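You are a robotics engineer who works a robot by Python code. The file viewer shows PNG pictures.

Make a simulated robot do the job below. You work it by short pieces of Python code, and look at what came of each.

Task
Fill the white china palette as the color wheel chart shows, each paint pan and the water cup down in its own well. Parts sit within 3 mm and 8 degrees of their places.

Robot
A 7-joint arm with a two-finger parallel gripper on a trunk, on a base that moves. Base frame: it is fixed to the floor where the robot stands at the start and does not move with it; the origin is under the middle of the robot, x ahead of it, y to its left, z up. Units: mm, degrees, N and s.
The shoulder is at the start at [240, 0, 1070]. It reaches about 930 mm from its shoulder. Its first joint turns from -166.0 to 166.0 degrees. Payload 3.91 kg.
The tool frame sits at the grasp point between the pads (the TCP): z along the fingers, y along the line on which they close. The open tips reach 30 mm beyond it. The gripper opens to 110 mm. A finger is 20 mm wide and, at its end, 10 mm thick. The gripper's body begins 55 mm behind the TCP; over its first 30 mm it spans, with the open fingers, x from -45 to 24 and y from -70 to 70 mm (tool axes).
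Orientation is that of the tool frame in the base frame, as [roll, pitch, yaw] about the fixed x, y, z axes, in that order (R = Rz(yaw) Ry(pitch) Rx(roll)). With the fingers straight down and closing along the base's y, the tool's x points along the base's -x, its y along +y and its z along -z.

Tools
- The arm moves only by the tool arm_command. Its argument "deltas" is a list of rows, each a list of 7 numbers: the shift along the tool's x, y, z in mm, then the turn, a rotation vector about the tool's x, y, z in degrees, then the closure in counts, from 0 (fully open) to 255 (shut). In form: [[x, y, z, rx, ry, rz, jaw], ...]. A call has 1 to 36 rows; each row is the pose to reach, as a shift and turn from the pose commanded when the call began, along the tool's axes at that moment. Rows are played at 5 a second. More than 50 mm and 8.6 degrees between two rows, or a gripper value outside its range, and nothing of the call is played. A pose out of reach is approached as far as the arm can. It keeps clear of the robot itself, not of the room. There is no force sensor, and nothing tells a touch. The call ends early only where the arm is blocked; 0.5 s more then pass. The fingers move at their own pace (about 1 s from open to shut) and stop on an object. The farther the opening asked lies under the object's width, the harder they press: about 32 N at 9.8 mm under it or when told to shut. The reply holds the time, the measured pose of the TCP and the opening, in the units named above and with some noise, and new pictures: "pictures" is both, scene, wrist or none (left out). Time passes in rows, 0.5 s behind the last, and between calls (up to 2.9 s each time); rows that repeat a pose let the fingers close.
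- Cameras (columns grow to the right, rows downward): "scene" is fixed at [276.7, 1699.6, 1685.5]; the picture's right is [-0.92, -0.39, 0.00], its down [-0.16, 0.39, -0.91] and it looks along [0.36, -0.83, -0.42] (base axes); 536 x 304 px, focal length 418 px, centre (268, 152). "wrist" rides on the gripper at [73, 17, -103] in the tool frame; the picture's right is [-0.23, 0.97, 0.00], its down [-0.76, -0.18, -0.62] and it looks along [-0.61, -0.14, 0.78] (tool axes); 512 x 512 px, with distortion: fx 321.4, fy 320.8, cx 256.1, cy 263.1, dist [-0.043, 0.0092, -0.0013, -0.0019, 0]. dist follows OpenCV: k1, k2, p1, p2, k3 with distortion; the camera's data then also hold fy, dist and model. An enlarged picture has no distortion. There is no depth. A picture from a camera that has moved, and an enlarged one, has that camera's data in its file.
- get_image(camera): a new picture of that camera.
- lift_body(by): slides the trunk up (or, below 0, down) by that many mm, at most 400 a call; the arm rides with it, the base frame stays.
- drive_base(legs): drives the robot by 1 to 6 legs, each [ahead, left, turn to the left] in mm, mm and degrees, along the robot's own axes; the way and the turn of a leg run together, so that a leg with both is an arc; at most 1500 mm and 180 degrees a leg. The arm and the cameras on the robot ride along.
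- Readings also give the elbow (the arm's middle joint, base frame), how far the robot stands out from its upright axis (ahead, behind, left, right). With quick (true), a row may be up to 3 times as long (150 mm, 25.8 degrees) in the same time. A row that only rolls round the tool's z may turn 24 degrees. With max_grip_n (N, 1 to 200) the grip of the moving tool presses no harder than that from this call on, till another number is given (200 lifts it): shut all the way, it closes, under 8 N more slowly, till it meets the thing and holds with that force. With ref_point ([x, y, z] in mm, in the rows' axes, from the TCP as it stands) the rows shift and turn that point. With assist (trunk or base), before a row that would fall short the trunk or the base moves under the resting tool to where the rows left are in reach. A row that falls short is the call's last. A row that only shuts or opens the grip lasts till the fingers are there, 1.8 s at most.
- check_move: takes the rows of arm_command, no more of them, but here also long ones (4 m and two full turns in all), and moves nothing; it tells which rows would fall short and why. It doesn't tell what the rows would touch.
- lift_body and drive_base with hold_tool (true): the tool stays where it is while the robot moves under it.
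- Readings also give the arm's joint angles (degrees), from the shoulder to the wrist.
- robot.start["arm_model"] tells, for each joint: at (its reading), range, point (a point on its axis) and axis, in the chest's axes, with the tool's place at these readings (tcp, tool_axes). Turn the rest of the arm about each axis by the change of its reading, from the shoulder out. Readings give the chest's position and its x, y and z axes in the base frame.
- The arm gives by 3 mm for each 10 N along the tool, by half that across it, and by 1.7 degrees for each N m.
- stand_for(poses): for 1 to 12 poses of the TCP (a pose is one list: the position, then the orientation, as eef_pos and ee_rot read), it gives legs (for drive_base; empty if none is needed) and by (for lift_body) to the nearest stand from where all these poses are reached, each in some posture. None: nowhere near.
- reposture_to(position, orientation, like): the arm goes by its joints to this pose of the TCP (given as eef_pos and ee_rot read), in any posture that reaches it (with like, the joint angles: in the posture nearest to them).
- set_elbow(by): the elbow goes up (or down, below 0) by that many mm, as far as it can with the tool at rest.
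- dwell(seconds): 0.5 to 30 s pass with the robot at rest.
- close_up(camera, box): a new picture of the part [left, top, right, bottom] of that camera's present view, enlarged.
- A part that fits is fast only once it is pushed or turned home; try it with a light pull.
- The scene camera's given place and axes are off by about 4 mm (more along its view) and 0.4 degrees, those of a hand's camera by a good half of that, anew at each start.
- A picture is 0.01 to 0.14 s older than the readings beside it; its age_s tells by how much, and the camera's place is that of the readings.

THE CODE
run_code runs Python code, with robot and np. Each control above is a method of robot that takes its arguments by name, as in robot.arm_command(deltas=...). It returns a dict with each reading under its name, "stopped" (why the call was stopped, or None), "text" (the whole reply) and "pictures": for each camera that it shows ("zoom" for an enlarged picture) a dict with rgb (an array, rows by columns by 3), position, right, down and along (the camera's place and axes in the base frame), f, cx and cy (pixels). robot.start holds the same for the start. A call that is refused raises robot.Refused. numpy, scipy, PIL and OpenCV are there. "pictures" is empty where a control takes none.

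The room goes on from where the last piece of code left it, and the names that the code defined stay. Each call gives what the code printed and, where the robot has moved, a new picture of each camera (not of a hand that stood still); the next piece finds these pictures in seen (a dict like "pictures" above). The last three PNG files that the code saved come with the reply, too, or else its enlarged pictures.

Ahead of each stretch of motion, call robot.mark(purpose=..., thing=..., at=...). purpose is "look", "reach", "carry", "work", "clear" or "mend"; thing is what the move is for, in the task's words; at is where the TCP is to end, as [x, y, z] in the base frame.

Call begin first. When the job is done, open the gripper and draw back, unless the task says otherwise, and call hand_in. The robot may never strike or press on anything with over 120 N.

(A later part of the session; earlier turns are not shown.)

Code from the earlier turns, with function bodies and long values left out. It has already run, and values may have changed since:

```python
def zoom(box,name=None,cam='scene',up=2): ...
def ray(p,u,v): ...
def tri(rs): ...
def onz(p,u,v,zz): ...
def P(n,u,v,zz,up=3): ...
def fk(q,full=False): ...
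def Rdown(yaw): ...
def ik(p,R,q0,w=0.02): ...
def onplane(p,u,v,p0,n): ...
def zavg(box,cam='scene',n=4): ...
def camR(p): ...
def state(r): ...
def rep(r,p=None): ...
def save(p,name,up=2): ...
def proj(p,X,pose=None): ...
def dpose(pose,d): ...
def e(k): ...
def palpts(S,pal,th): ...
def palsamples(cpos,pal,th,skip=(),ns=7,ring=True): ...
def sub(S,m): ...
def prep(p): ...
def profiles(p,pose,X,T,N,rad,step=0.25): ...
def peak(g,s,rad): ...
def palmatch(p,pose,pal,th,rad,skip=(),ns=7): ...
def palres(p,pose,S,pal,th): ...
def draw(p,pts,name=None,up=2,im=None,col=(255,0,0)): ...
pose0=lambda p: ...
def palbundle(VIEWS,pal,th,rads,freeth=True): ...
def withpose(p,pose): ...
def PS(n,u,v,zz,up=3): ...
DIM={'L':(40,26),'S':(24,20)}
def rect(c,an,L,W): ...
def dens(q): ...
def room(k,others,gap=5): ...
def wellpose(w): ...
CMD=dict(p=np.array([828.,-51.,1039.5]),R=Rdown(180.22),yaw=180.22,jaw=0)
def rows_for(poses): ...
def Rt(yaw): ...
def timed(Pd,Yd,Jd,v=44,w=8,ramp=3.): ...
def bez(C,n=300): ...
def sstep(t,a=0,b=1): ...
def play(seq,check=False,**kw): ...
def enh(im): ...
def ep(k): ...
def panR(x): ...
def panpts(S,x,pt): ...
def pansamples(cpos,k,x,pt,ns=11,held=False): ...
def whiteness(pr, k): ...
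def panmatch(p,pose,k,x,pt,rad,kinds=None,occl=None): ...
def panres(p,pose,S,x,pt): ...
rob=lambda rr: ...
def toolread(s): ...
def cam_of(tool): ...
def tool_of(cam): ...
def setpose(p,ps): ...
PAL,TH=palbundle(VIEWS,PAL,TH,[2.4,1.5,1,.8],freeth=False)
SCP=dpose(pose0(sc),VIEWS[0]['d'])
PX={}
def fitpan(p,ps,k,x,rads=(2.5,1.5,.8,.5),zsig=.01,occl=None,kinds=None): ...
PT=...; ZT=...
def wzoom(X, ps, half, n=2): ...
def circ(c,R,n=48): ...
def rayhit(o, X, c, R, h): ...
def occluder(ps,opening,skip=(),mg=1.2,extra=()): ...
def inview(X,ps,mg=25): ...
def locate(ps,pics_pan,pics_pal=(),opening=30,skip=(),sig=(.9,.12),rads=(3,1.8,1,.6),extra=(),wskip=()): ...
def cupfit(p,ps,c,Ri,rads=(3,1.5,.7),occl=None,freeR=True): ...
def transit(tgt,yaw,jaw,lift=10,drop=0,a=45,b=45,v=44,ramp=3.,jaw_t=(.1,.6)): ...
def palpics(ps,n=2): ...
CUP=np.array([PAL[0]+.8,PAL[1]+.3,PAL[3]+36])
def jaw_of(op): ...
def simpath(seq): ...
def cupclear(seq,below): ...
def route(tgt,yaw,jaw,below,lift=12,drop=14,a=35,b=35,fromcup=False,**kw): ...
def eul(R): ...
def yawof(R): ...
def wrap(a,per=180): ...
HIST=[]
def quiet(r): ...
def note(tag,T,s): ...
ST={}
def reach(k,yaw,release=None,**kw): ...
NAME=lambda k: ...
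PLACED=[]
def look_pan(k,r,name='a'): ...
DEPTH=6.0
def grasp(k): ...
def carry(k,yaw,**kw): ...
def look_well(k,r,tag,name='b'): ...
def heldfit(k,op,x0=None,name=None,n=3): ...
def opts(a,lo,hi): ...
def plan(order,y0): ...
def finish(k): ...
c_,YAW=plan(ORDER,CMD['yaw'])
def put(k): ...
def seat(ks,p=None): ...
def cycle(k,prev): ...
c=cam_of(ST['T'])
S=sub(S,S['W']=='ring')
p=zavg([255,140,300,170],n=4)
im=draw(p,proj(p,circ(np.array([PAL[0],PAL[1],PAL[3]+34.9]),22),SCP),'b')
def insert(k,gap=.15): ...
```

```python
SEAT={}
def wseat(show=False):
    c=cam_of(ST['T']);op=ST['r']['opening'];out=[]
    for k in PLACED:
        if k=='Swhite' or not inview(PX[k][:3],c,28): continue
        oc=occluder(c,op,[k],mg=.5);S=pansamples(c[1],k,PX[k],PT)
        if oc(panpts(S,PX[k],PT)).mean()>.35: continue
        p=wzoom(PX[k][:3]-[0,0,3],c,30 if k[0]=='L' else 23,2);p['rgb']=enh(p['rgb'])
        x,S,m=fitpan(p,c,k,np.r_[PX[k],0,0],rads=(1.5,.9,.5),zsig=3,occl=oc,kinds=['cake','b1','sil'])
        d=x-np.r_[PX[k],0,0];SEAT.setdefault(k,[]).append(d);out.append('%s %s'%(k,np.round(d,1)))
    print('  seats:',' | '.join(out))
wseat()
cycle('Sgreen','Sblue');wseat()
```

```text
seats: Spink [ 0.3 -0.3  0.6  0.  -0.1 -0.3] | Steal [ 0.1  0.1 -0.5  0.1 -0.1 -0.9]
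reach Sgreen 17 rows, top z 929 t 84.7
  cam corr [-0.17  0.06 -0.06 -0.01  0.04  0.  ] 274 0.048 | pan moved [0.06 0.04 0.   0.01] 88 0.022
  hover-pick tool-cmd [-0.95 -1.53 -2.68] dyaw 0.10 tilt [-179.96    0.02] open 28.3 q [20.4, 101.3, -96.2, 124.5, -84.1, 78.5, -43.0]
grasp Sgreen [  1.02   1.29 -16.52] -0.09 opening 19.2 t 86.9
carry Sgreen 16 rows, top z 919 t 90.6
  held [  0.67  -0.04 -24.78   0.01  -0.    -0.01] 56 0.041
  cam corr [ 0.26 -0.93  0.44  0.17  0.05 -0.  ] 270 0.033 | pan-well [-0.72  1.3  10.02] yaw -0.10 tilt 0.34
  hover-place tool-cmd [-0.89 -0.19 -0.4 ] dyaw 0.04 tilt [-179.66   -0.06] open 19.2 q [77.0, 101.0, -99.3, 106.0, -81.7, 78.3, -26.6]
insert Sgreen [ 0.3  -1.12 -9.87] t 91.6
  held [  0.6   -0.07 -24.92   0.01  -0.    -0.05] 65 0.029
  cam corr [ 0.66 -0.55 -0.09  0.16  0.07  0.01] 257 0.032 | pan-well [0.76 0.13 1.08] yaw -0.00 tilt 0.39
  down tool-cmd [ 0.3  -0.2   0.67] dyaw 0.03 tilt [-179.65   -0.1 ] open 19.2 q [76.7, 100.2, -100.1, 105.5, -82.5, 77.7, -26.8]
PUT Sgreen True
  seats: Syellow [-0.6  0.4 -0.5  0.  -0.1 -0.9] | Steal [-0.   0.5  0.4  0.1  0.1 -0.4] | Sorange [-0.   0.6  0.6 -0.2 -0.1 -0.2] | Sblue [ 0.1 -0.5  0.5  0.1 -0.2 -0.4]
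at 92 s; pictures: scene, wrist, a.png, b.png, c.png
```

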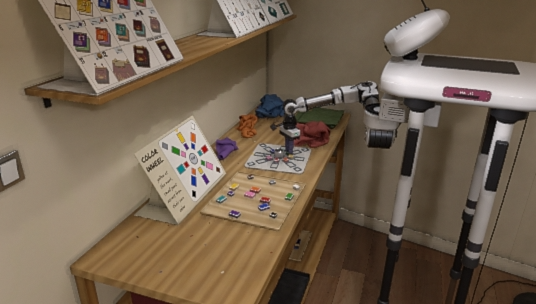

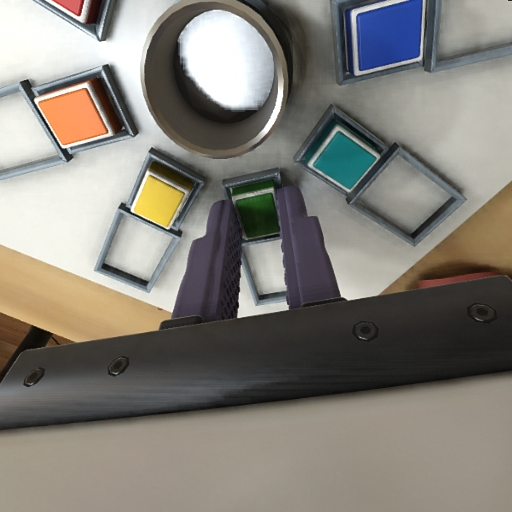

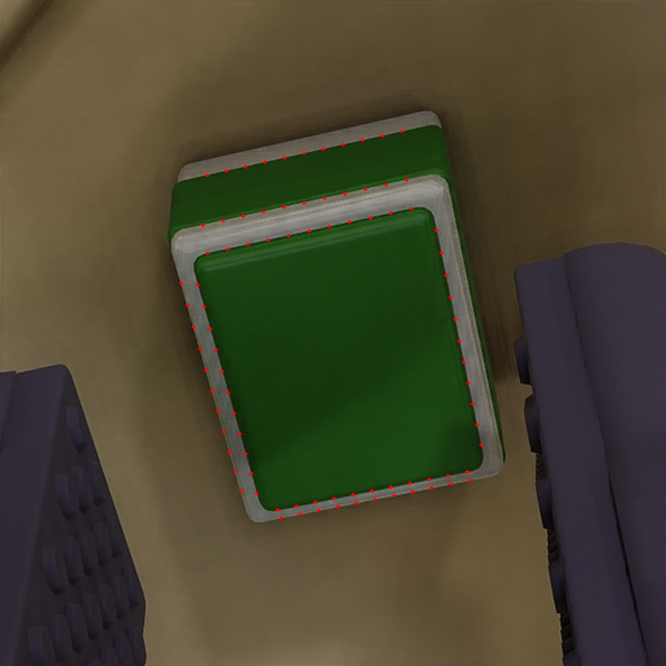

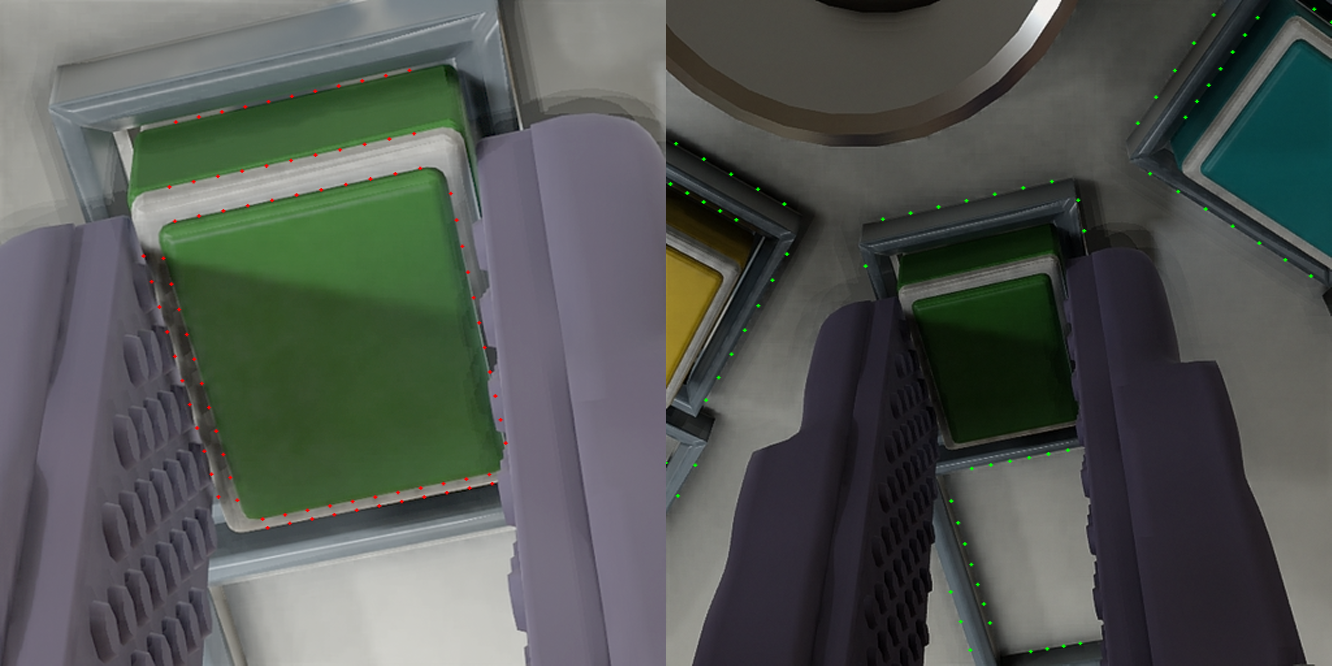

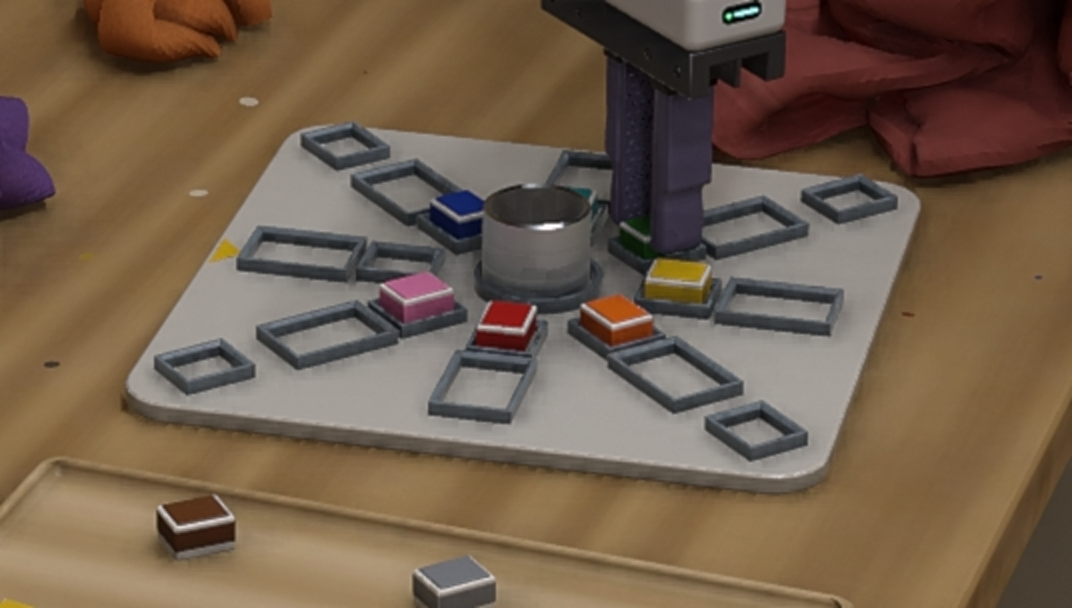

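```python
def grasp(k):
    x=ST['x'];T=ST['T'];P0=CMD['p'].copy();y0=CMD['yaw']
    tip=T[1]+T[0]@[0,0,27];dl=np.array([x[0]-tip[0],x[1]-tip[1],(ZT-DEPTH)-(T[1]+T[0]@[0,0,30])[2]]);dy=wrap(x[3]-yawof(T[0]))
    dl-=.35*(np.array([0,-.4,-.2])-(T[1]-P0))
    j=CMD['jaw'];seq=[(P0+dl*[a,a,b],y0+dy*a,j) for a,b in[(.7,.25),(1,.65),(1,.92),(1,1)]]+[(P0+dl,y0+dy,255)]
    robot.mark(purpose='reach',thing=NAME(k),at=[x[0],x[1],ZT+30-DEPTH])
    r=play(seq,max_grip_n=15);ST['r']=r;print('grasp',k,dl,round(dy,2),'opening',r['opening'],'t',r['time'])
    ST['ok']=abs(r['opening']-(DIM[k[0]][1]-1))<2 and not r['stopped']
    return ST['ok']
def insert(k,gap=0.):
    err=ST['err'].copy();P0=CMD['p'].copy();y0=CMD['yaw']
    dn=[h['off'] for h in HIST if h['tag']=='down'];mean=np.mean(dn+[np.array([-.04,-.05,0])],0)
    err+=np.array([.55,.55,.4])*(mean-HIST[-1]['off'])
    dl=-err+[0,0,gap];dy=-ST['ey']
    seq=[(P0+dl*[a,a,b],y0+dy*a,255) for a,b in[(1,.22),(1,.55),(1,.85),(1,1)]]
    r=play(seq);ST['r']=r;print('insert',k,dl,'t',r['time'])
    ok=look_well(k,r,'down')
    e_=ST['err'];ST['ok']=ok and np.abs(e_[:2]).max()<1.3 and e_[2]<1.5 and abs(ST['ey'])<2
    return ST['ok']
def cycle(k,prev):
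    if ST['err'][2]>.8: play([(CMD['p']-[0,0,ST['err'][2]-.1],CMD['yaw'],255)])
    ok=reach(k,YAW[k][0],release=finish(prev))
    ok=ok and put(k)
    if ok: wseat()
    p=zavg([234,133,324,184],n=2);save(p,'c',2);return ok
cycle('Spurple','Sgreen')
```

```text
reach Spurple 16 rows, top z 924 t 96.5
  cam corr [-0.33 -0.72  0.71  0.07 -0.04  0.07] 342 0.050 | pan moved [ 0.06  0.09  0.   -0.06] 88 0.029
  hover-pick tool-cmd [-1.67 -0.95 -1.21] dyaw 0.06 tilt [-179.81   -0.11] open 28.1 q [14.2, 104.7, -107.3, 83.6, -73.0, 75.0, 77.1]
grasp Spurple [  1.08   0.47 -18.34] -0.11 opening 19.1 t 98.8
carry Spurple 14 rows, top z 894 t 101.9
  held [ -0.13   0.01 -23.39  -0.01  -0.     0.44] 68 0.028
  cam corr [ 0.27 -0.42 -0.83  0.04  0.03  0.05] 235 0.034 | pan-well [-0.86 -0.11 11.68] yaw -0.08 tilt 0.28
  hover-place tool-cmd [-0.63 -0.88 -0.12] dyaw 0.07 tilt [179.98  -0.16] open 19.1 q [59.3, 104.0, -105.1, 90.9, -76.0, 75.1, 19.1]
insert Spurple [  0.46  -0.09 -11.61] t 102.9
  held [ -0.14   0.06 -23.41  -0.    -0.     0.44] 69 0.022
  cam corr [-0.18 -0.74  0.25  0.15  0.03  0.06] 183 0.033 | pan-well [-0.44  0.25  0.08] yaw -0.12 tilt 0.31
  down tool-cmd [-0.63 -0.49 -0.1 ] dyaw -0.05 tilt [179.98  -0.13] open 19.1 q [59.0, 103.1, -105.9, 90.7, -76.8, 74.3, 19.4]
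PUT Spurple True
  seats: Sblue [ 0.4 -0.3  0.5  0.   0.3  0.2]
at 103 s; pictures: scene, wrist, a.png, b.png, c.png
```

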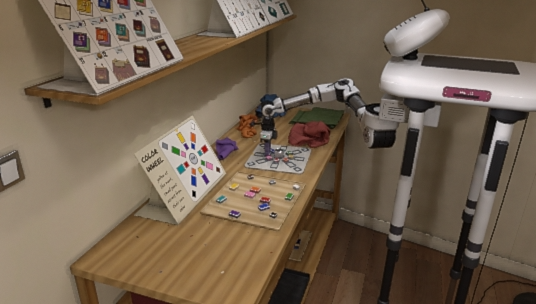

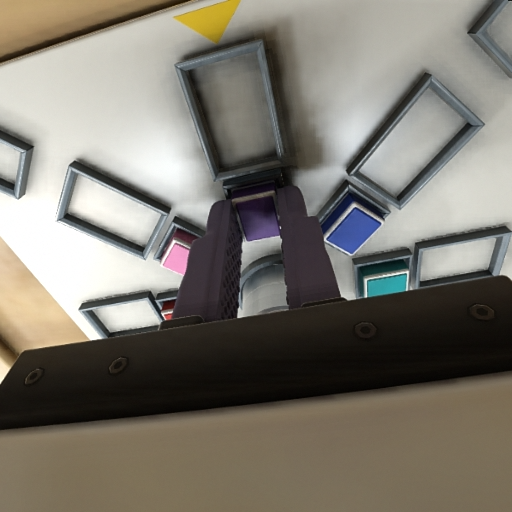

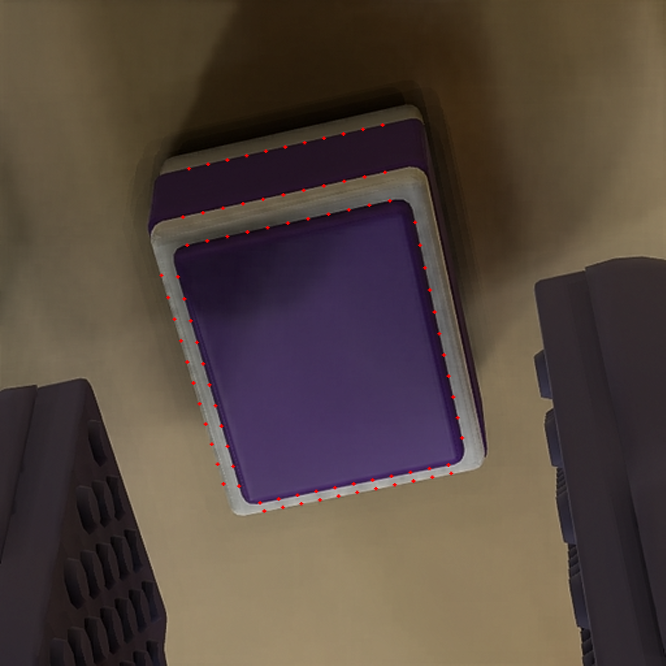

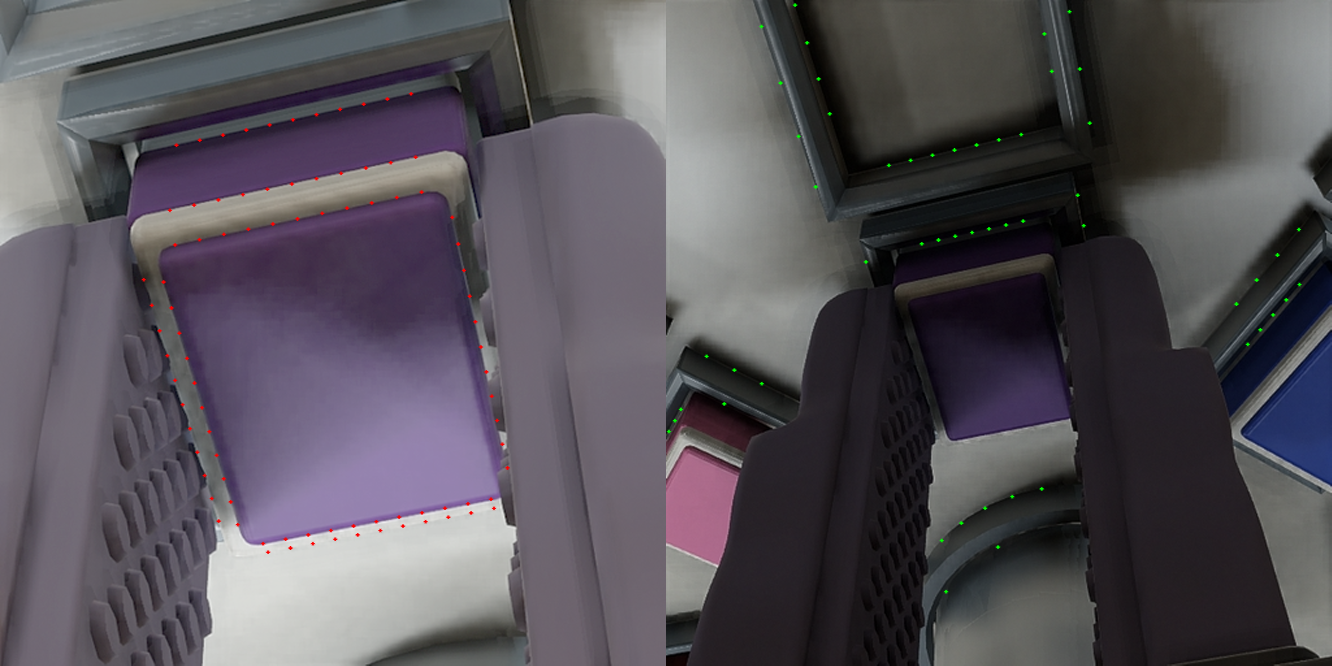

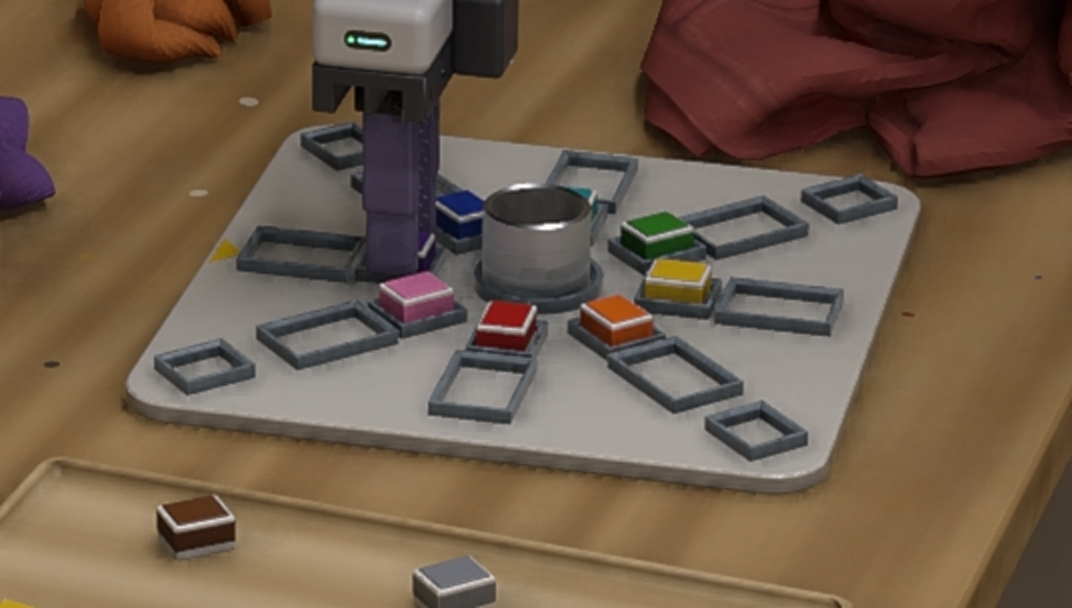

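```python
cycle('Lyellow','Spurple')
```

```text
reach Lyellow 14 rows, top z 899 t 107.2
  cam corr [-0.99 -1.    0.55 -0.01  0.07  0.06] 293 0.069 | pan moved [-0.01  0.04  0.   -0.03] 88 0.045
  hover-pick tool-cmd [-1.22 -0.98 -0.52] dyaw 0.09 tilt [-179.74    0.07] open 34.2 q [22.2, 99.8, -100.7, 86.0, -79.2, 80.2, -20.8]
grasp Lyellow [  0.9    0.53 -18.79] -0.11 opening 25.1 t 109.2
carry Lyellow 14 rows, top z 894 t 112.5
  held [ -0.32   0.03 -24.24  -0.03  -0.01   0.14] 76 0.021
  cam corr [-0.71 -0.23  0.92  0.11 -0.09  0.19] 191 0.066 | pan-well [-2.69  0.74 11.37] yaw -0.01 tilt 0.11
  hover-place tool-cmd [-2.38 -0.02  0.41] dyaw 0.16 tilt [179.94  -0.22] open 25.1 q [52.9, 102.2, -105.4, 81.1, -75.5, 77.0, 16.2]
insert Lyellow [  1.37  -0.46 -11.09] t 113.5
  held [ -0.38   0.07 -24.33  -0.03  -0.01   0.26] 76 0.025
  cam corr [-1.2  -1.27 -0.11  0.1  -0.06  0.16] 152 0.066 | pan-well [-0.37  0.09  0.38] yaw -0.01 tilt 0.10
  down tool-cmd [-1.3 -0.3  0.6] dyaw 0.15 tilt [-179.94   -0.16] open 25.1 q [52.4, 101.2, -106.1, 80.3, -76.0, 76.4, 15.9]
PUT Lyellow True
  seats:
at 114 s; pictures: scene, wrist, a.png, b.png, c.png
```

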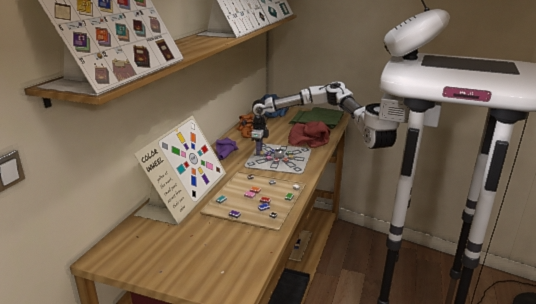

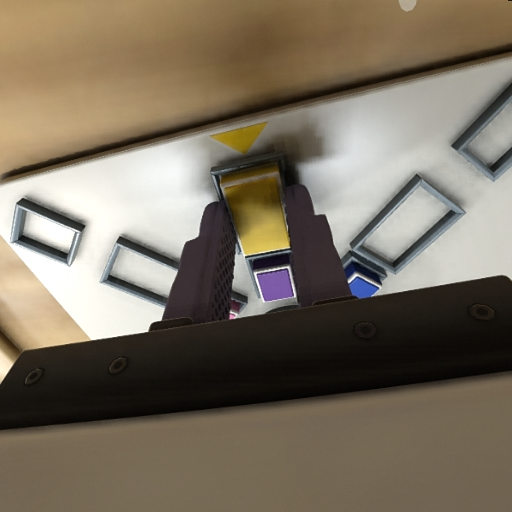

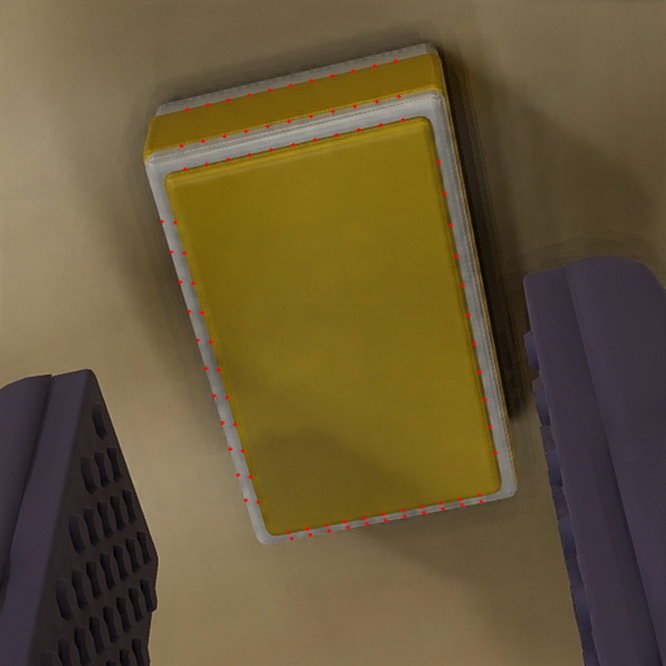

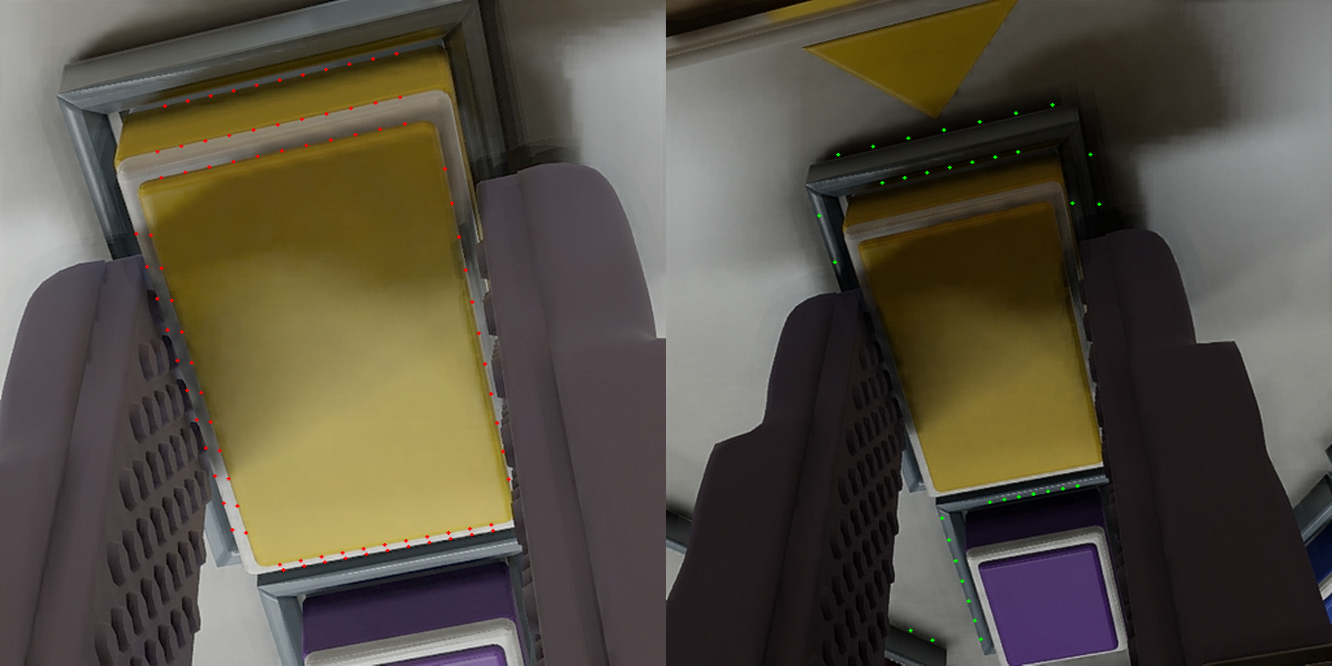

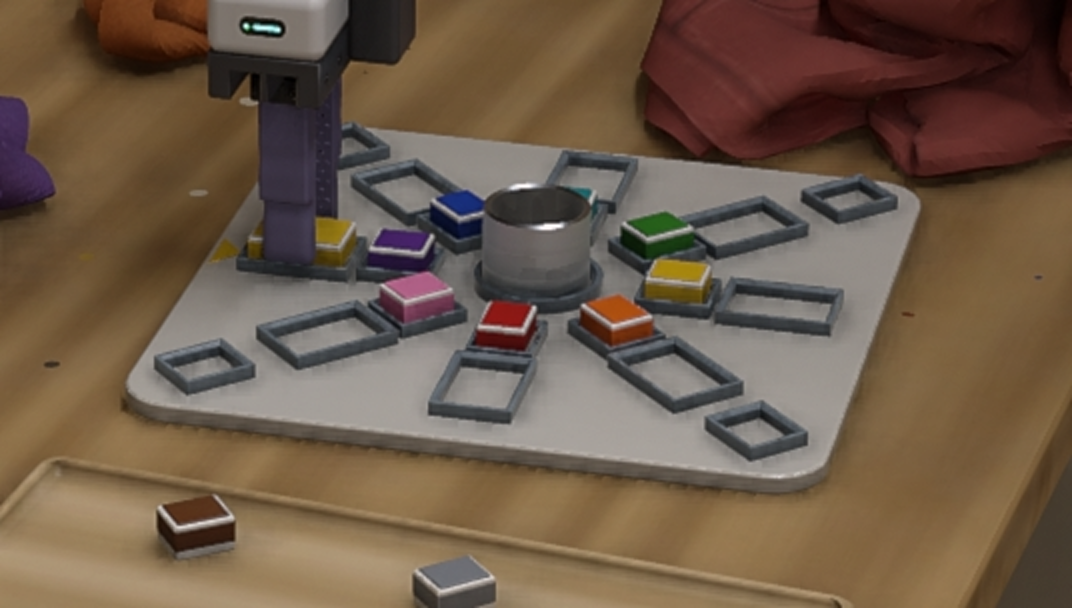

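```python
YAW.update(Lgreen=(89.7,54.1),Lteal=(78.9,99.1),Lorange=(179.2,144.1),Swhite=(151.2,144.1),Sblack=(173.2,144.1),Lblue=(53.9,144.1),Lred=(183.7,99.1),Sgray=(51.8,54.1),Lpink=(-4.6,54.1),Lpurple=(-6.3,9.1),Sbrown=(46.5,54.1))
_palmatch=palmatch
def palmatch(p,pose,pal,th,rad,skip=(),ns=10): return _palmatch(p,pose,pal,th,rad,skip,ns)
OFFT=np.array([-.5,-.7,-.6]);OFFP=np.array([-.3,-.6,-.3])
for k in ['Lgreen','Swhite','Sblack']:
    x=PX[k];print(k,play([(np.array([x[0],x[1],900.]),YAW[k][0],180),(np.array([x[0],x[1],843.]),YAW[k][0],180)],check=True))
cycle('Lgreen','Lyellow')
```

```text
Lgreen every row is in reach
Swhite every row is in reach
Sblack every row is in reach
reach Lgreen 14 rows, top z 899 t 117.6
  cam corr [-0.2  -0.33 -0.27 -0.01  0.01 -0.02] 101 0.026 | pan moved [-0.01  0.    0.   -0.07] 88 0.025
  hover-pick tool-cmd [-1.15 -1.61  0.77] dyaw 0.04 tilt [179.94  -0.13] open 34.0 q [35.2, 106.5, -97.3, 133.6, -82.8, 73.4, 6.8]
grasp Lgreen [  0.21   0.43 -20.03] -0.11 opening 25.1 t 119.7
carry Lgreen 12 rows, top z 894 t 122.8
  held [ -0.22   0.07 -23.35   0.    -0.     0.36] 76 0.019
  cam corr [ 0.57 -1.06 -0.11 -0.02 -0.    0.03] 135 0.041 | pan-well [ 0.7  -1.65 10.52] yaw -0.31 tilt 0.46
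  hover-place tool-cmd [ 0.74 -2.07 -1.13] dyaw -0.16 tilt [-179.84    0.07] open 25.1 q [53.9, 101.8, -102.5, 93.4, -78.6, 77.2, -16.6]
insert Lgreen [ -0.23   0.79 -10.9 ] t 123.8
  held [ -0.21   0.06 -23.34  -0.    -0.     0.36] 77 0.021
  cam corr [ 0.05 -0.81 -0.55  0.01  0.01 -0.03] 151 0.041 | pan-well [ 0.1  -0.08  0.09] yaw 0.19 tilt 0.54
  down tool-cmd [ 0.41 -1.26 -0.68] dyaw 0.03 tilt [-179.8     0.15] open 25.1 q [53.6, 101.0, -103.3, 93.5, -79.4, 76.5, -16.7]
PUT Lgreen True
  seats: Spink [ 2.4  1.7  3.3 -0.1 -0.  -0.2] | Lyellow [-0.  -0.1  0.5 -0.1 -0.2 -0.1]
at 124 s; pictures: scene, wrist, a.png, b.png, c.png
```

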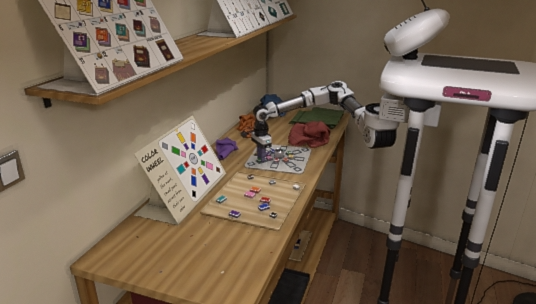

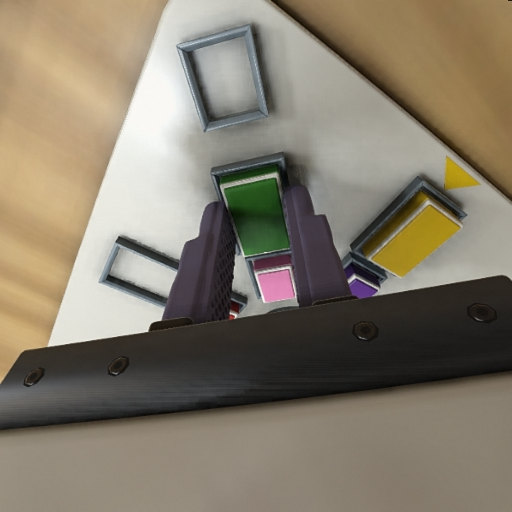

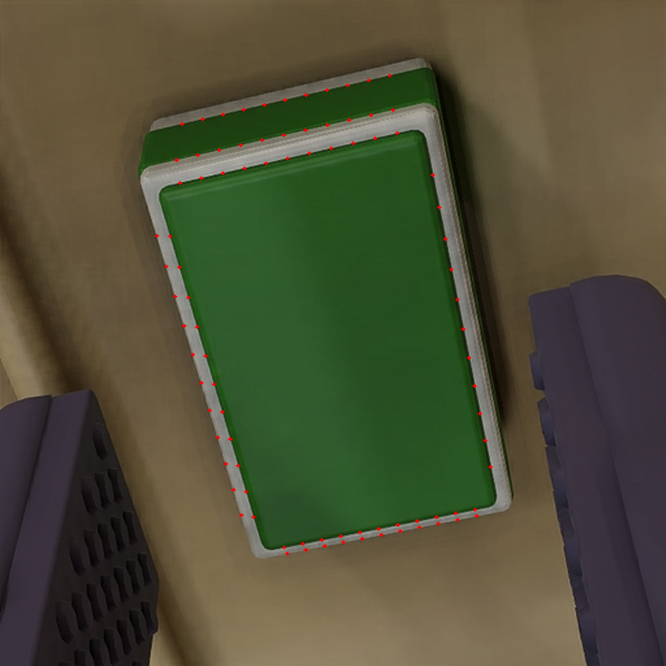

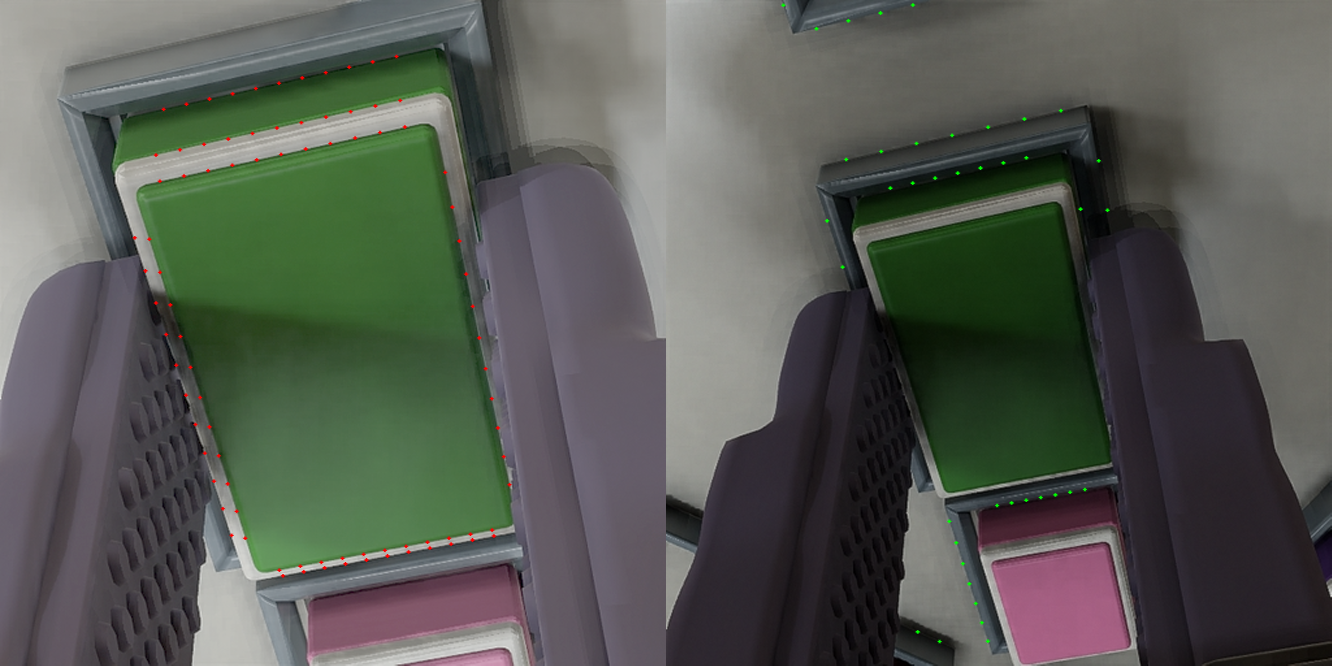

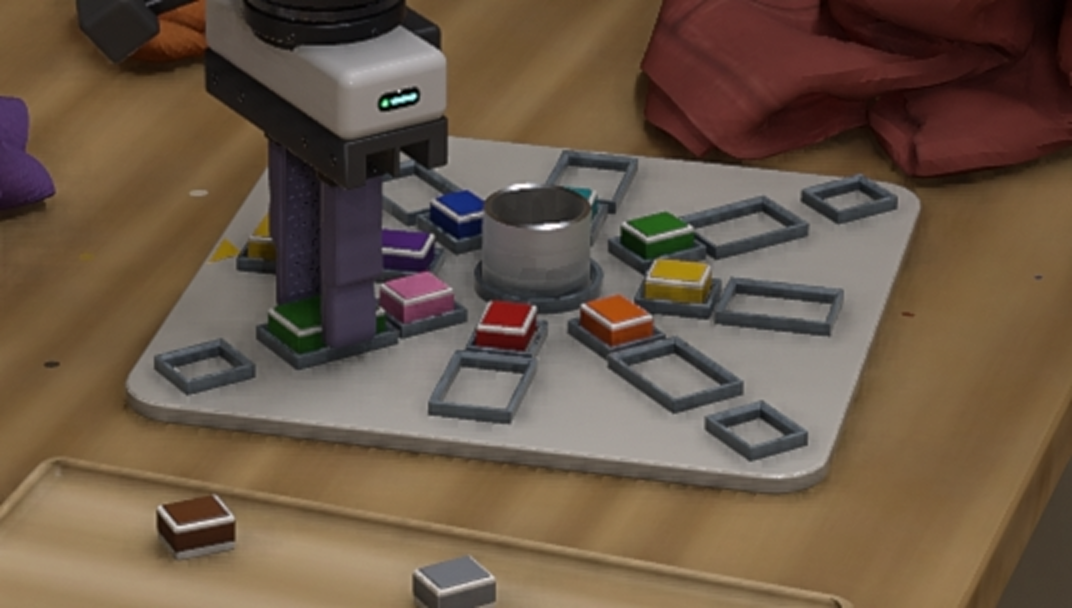

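```python
cycle('Lteal','Lgreen')
```

```text
reach Lteal 13 rows, top z 899 t 127.6
  cam corr [-0.55 -0.43 -0.03 -0.02  0.02 -0.01] 88 0.030 | pan moved [ 0.02  0.01  0.   -0.01] 88 0.024
  hover-pick tool-cmd [ 0.29 -0.27 -0.58] dyaw 0.03 tilt [-179.76    0.19] open 34.3 q [5.6, 98.3, -101.8, 71.7, -78.2, 81.8, -14.3]
grasp Lteal [ -0.54  -0.31 -19.15] -0.04 opening 25.4 t 129.5
carry Lteal 13 rows, top z 894 t 132.5
  held [ -0.65  -0.01 -24.58  -0.01  -0.01  -0.1 ] 75 0.020
  cam corr [-0.01  0.39 -0.61 -0.06  0.11  0.01] 320 0.035 | pan-well [-0.03 -1.85  9.51] yaw -0.19 tilt 0.34
  hover-place tool-cmd [-0.35 -1.97 -0.9 ] dyaw -0.03 tilt [-179.89   -0.23] open 25.4 q [62.2, 101.3, -99.0, 110.7, -82.3, 77.5, -51.9]
insert Lteal [-0.12  1.08 -9.78] t 133.7
  held [ -0.65  -0.   -24.58  -0.02  -0.01  -0.11] 77 0.023
  cam corr [ 0.57  0.07 -0.12 -0.    0.11  0.07] 263 0.024 | pan-well [-0.33 -0.22  0.49] yaw -0.24 tilt 0.26
  down tool-cmd [-0.53 -1.36 -0.15] dyaw -0.26 tilt [-179.89   -0.13] open 25.4 q [61.8, 100.7, -100.0, 110.8, -83.3, 76.9, -51.4]
PUT Lteal True
  seats: Lgreen [-0.   0.3  0.5  0.3 -0.1 -0.1]
at 134 s; pictures: scene, wrist, a.png, b.png, c.png
```

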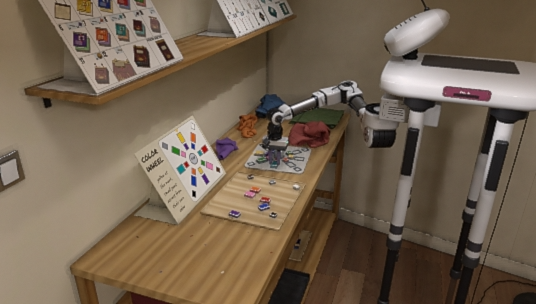

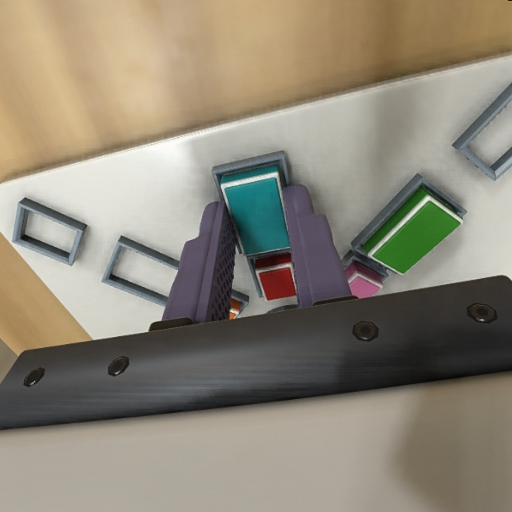

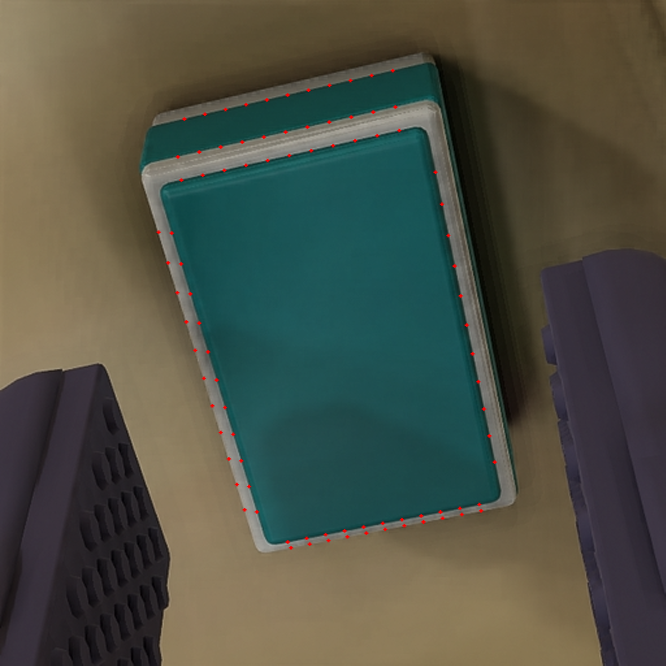

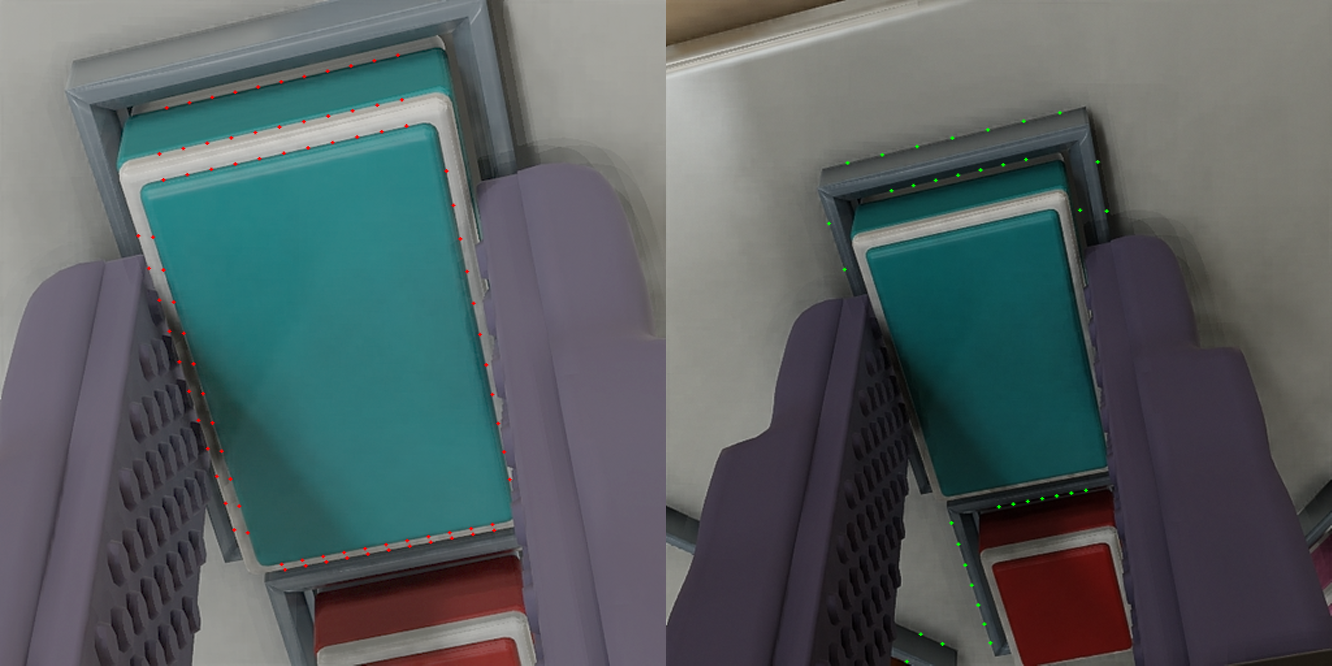

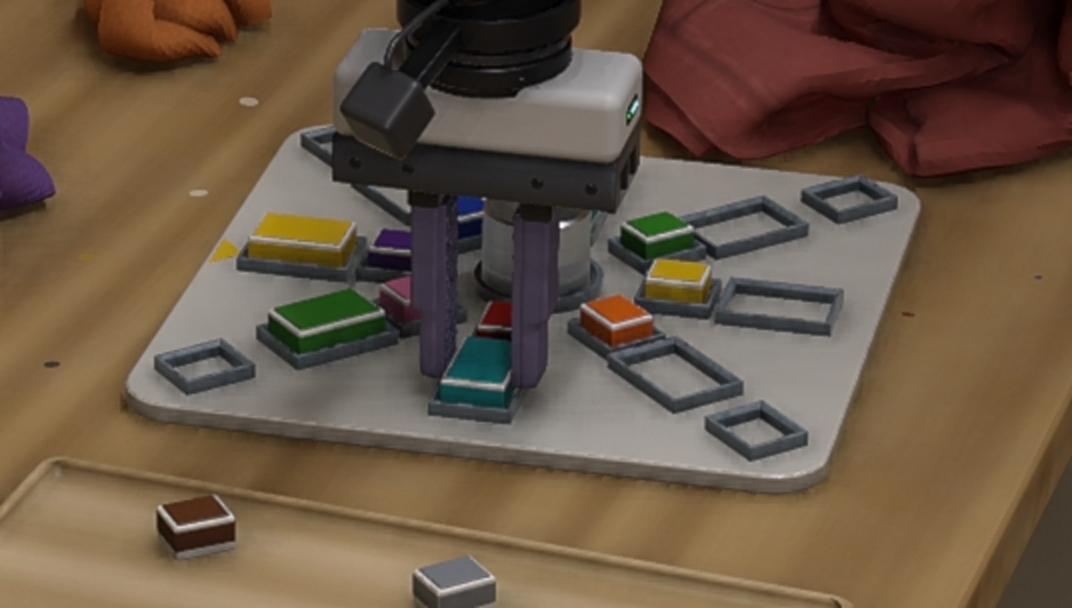

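```python
ok=reach('Lorange',YAW['Lorange'][0],release=finish('Lteal'));print(ok)
c=cam_of(ST['T']);p=wzoom(np.array([914,350,822.]),c,55)
x=ST['x'];R=panR(x);pts=[]
for sy in(-1,1):
    q=dens(rect(x[:2]+R[:2,1]*sy*22.2,x[3],20,10.4));pts.append(np.c_[q,np.full(len(q),ZT)])
draw(p,proj(p,np.concatenate(pts)),'b')
```

```text
reach Lorange 14 rows, top z 899 t 137.8
  cam corr [ 0.    0.23 -0.37 -0.04  0.01  0.11] 281 0.047 | pan moved [-0.04 -0.03  0.    0.05] 88 0.020
  hover-pick tool-cmd [ 0.3   0.24 -2.27] dyaw 0.14 tilt [-179.72   -0.03] open 34.2 q [30.5, 97.9, -96.3, 106.6, -84.2, 81.9, -103.8]
True
at 138 s; pictures: scene, wrist, a.png, b.png
```

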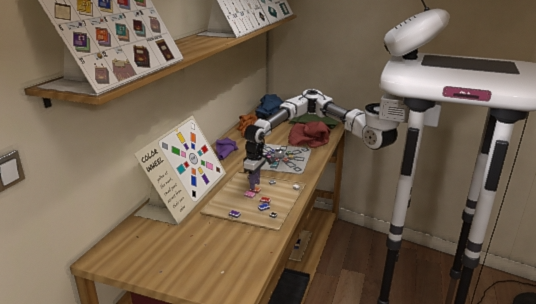

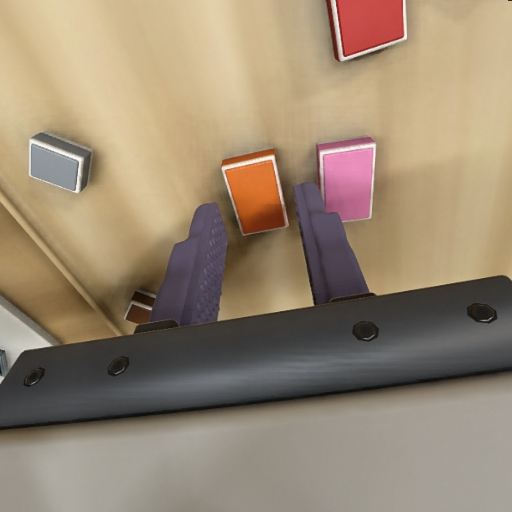

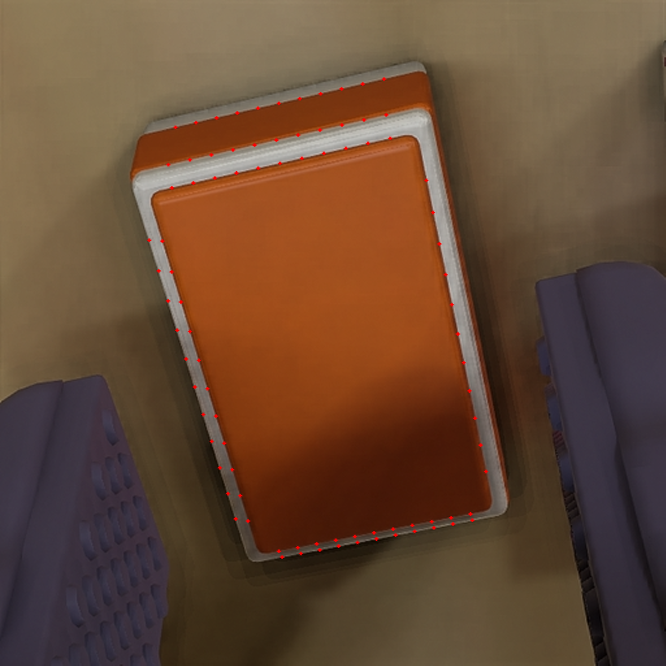

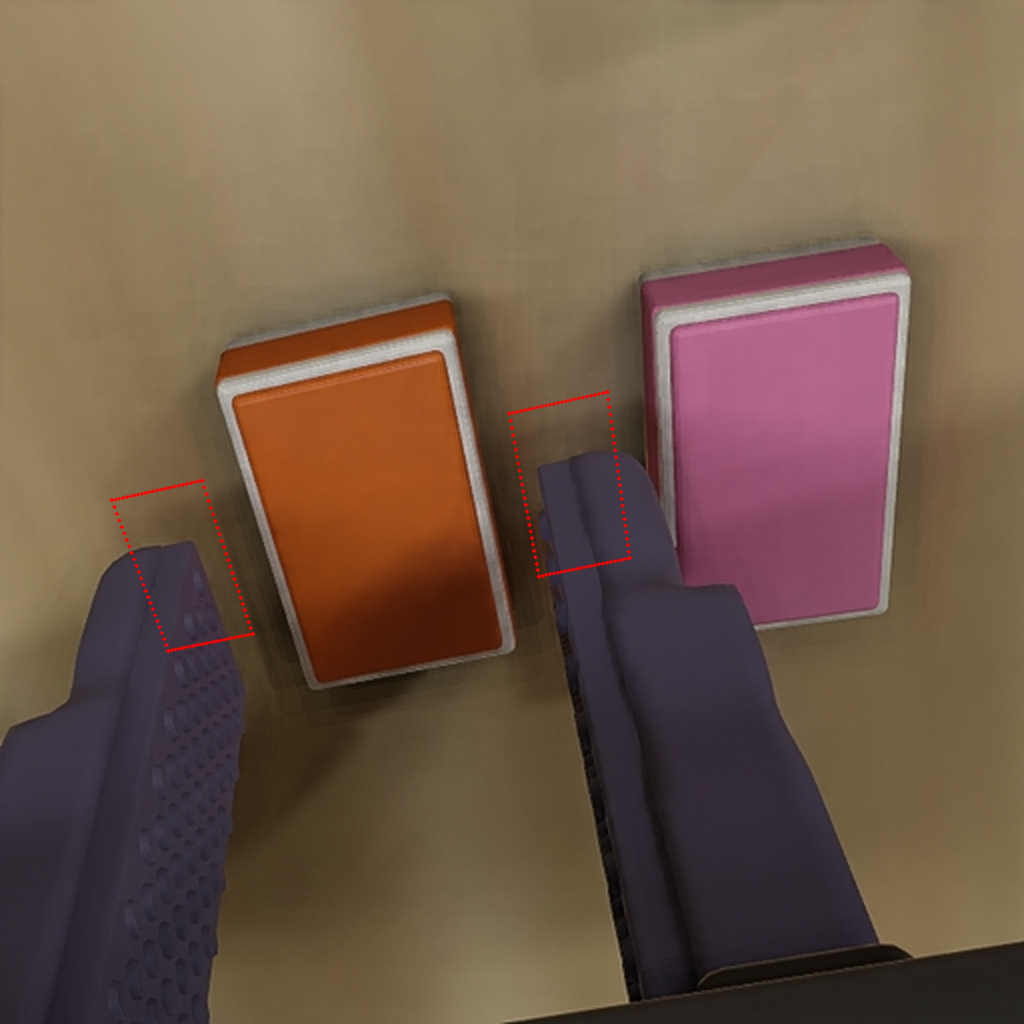

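```python
if put('Lorange'): wseat()
save(zavg([234,133,324,184],n=2),'c',2)
```

```text
grasp Lorange [ -0.72  -0.61 -18.05] -0.09 opening 25.3 t 139.9
carry Lorange 14 rows, top z 894 t 143.0
  held [ -1.12   0.02 -24.41  -0.04  -0.01   0.02] 76 0.023
  cam corr [ 0.44 -0.5   0.32  0.1  -0.07 -0.11] 215 0.024 | pan-well [ 1.12  0.63 10.62] yaw -0.08 tilt 0.37
  hover-place tool-cmd [0.18 0.7  0.04] dyaw 0.10 tilt [-179.76   -0.32] open 25.3 q [60.1, 95.7, -98.1, 78.6, -82.6, 83.6, -126.3]
insert Lorange [ -0.96   0.11 -10.52] t 144.2
  held [ -1.13   0.01 -24.41  -0.04  -0.01   0.03] 76 0.022
  cam corr [ 0.21  0.34 -0.56 -0.    0.05 -0.01] 206 0.019 | pan-well [ 0.1  -0.47  0.58] yaw -0.02 tilt 0.13
  down tool-cmd [-0.18 -0.43  0.51] dyaw 0.08 tilt [-179.93    0.09] open 25.3 q [60.5, 95.0, -98.7, 79.2, -83.4, 82.4, -126.1]
PUT Lorange True
  seats: Steal [-0.1  0.4  0.1  0.2  0.2 -0.6] | Sblue [ 0.1 -0.6  0.4  0.1 -0.1 -0.6] | Spurple [-0.3  0.3  0.6 -0.   0.6 -0.5] | Lyellow [-0.3 -0.4  1.1 -0.1  0.3  0.2]
at 144 s; pictures: scene, wrist, b.png, c.png
```

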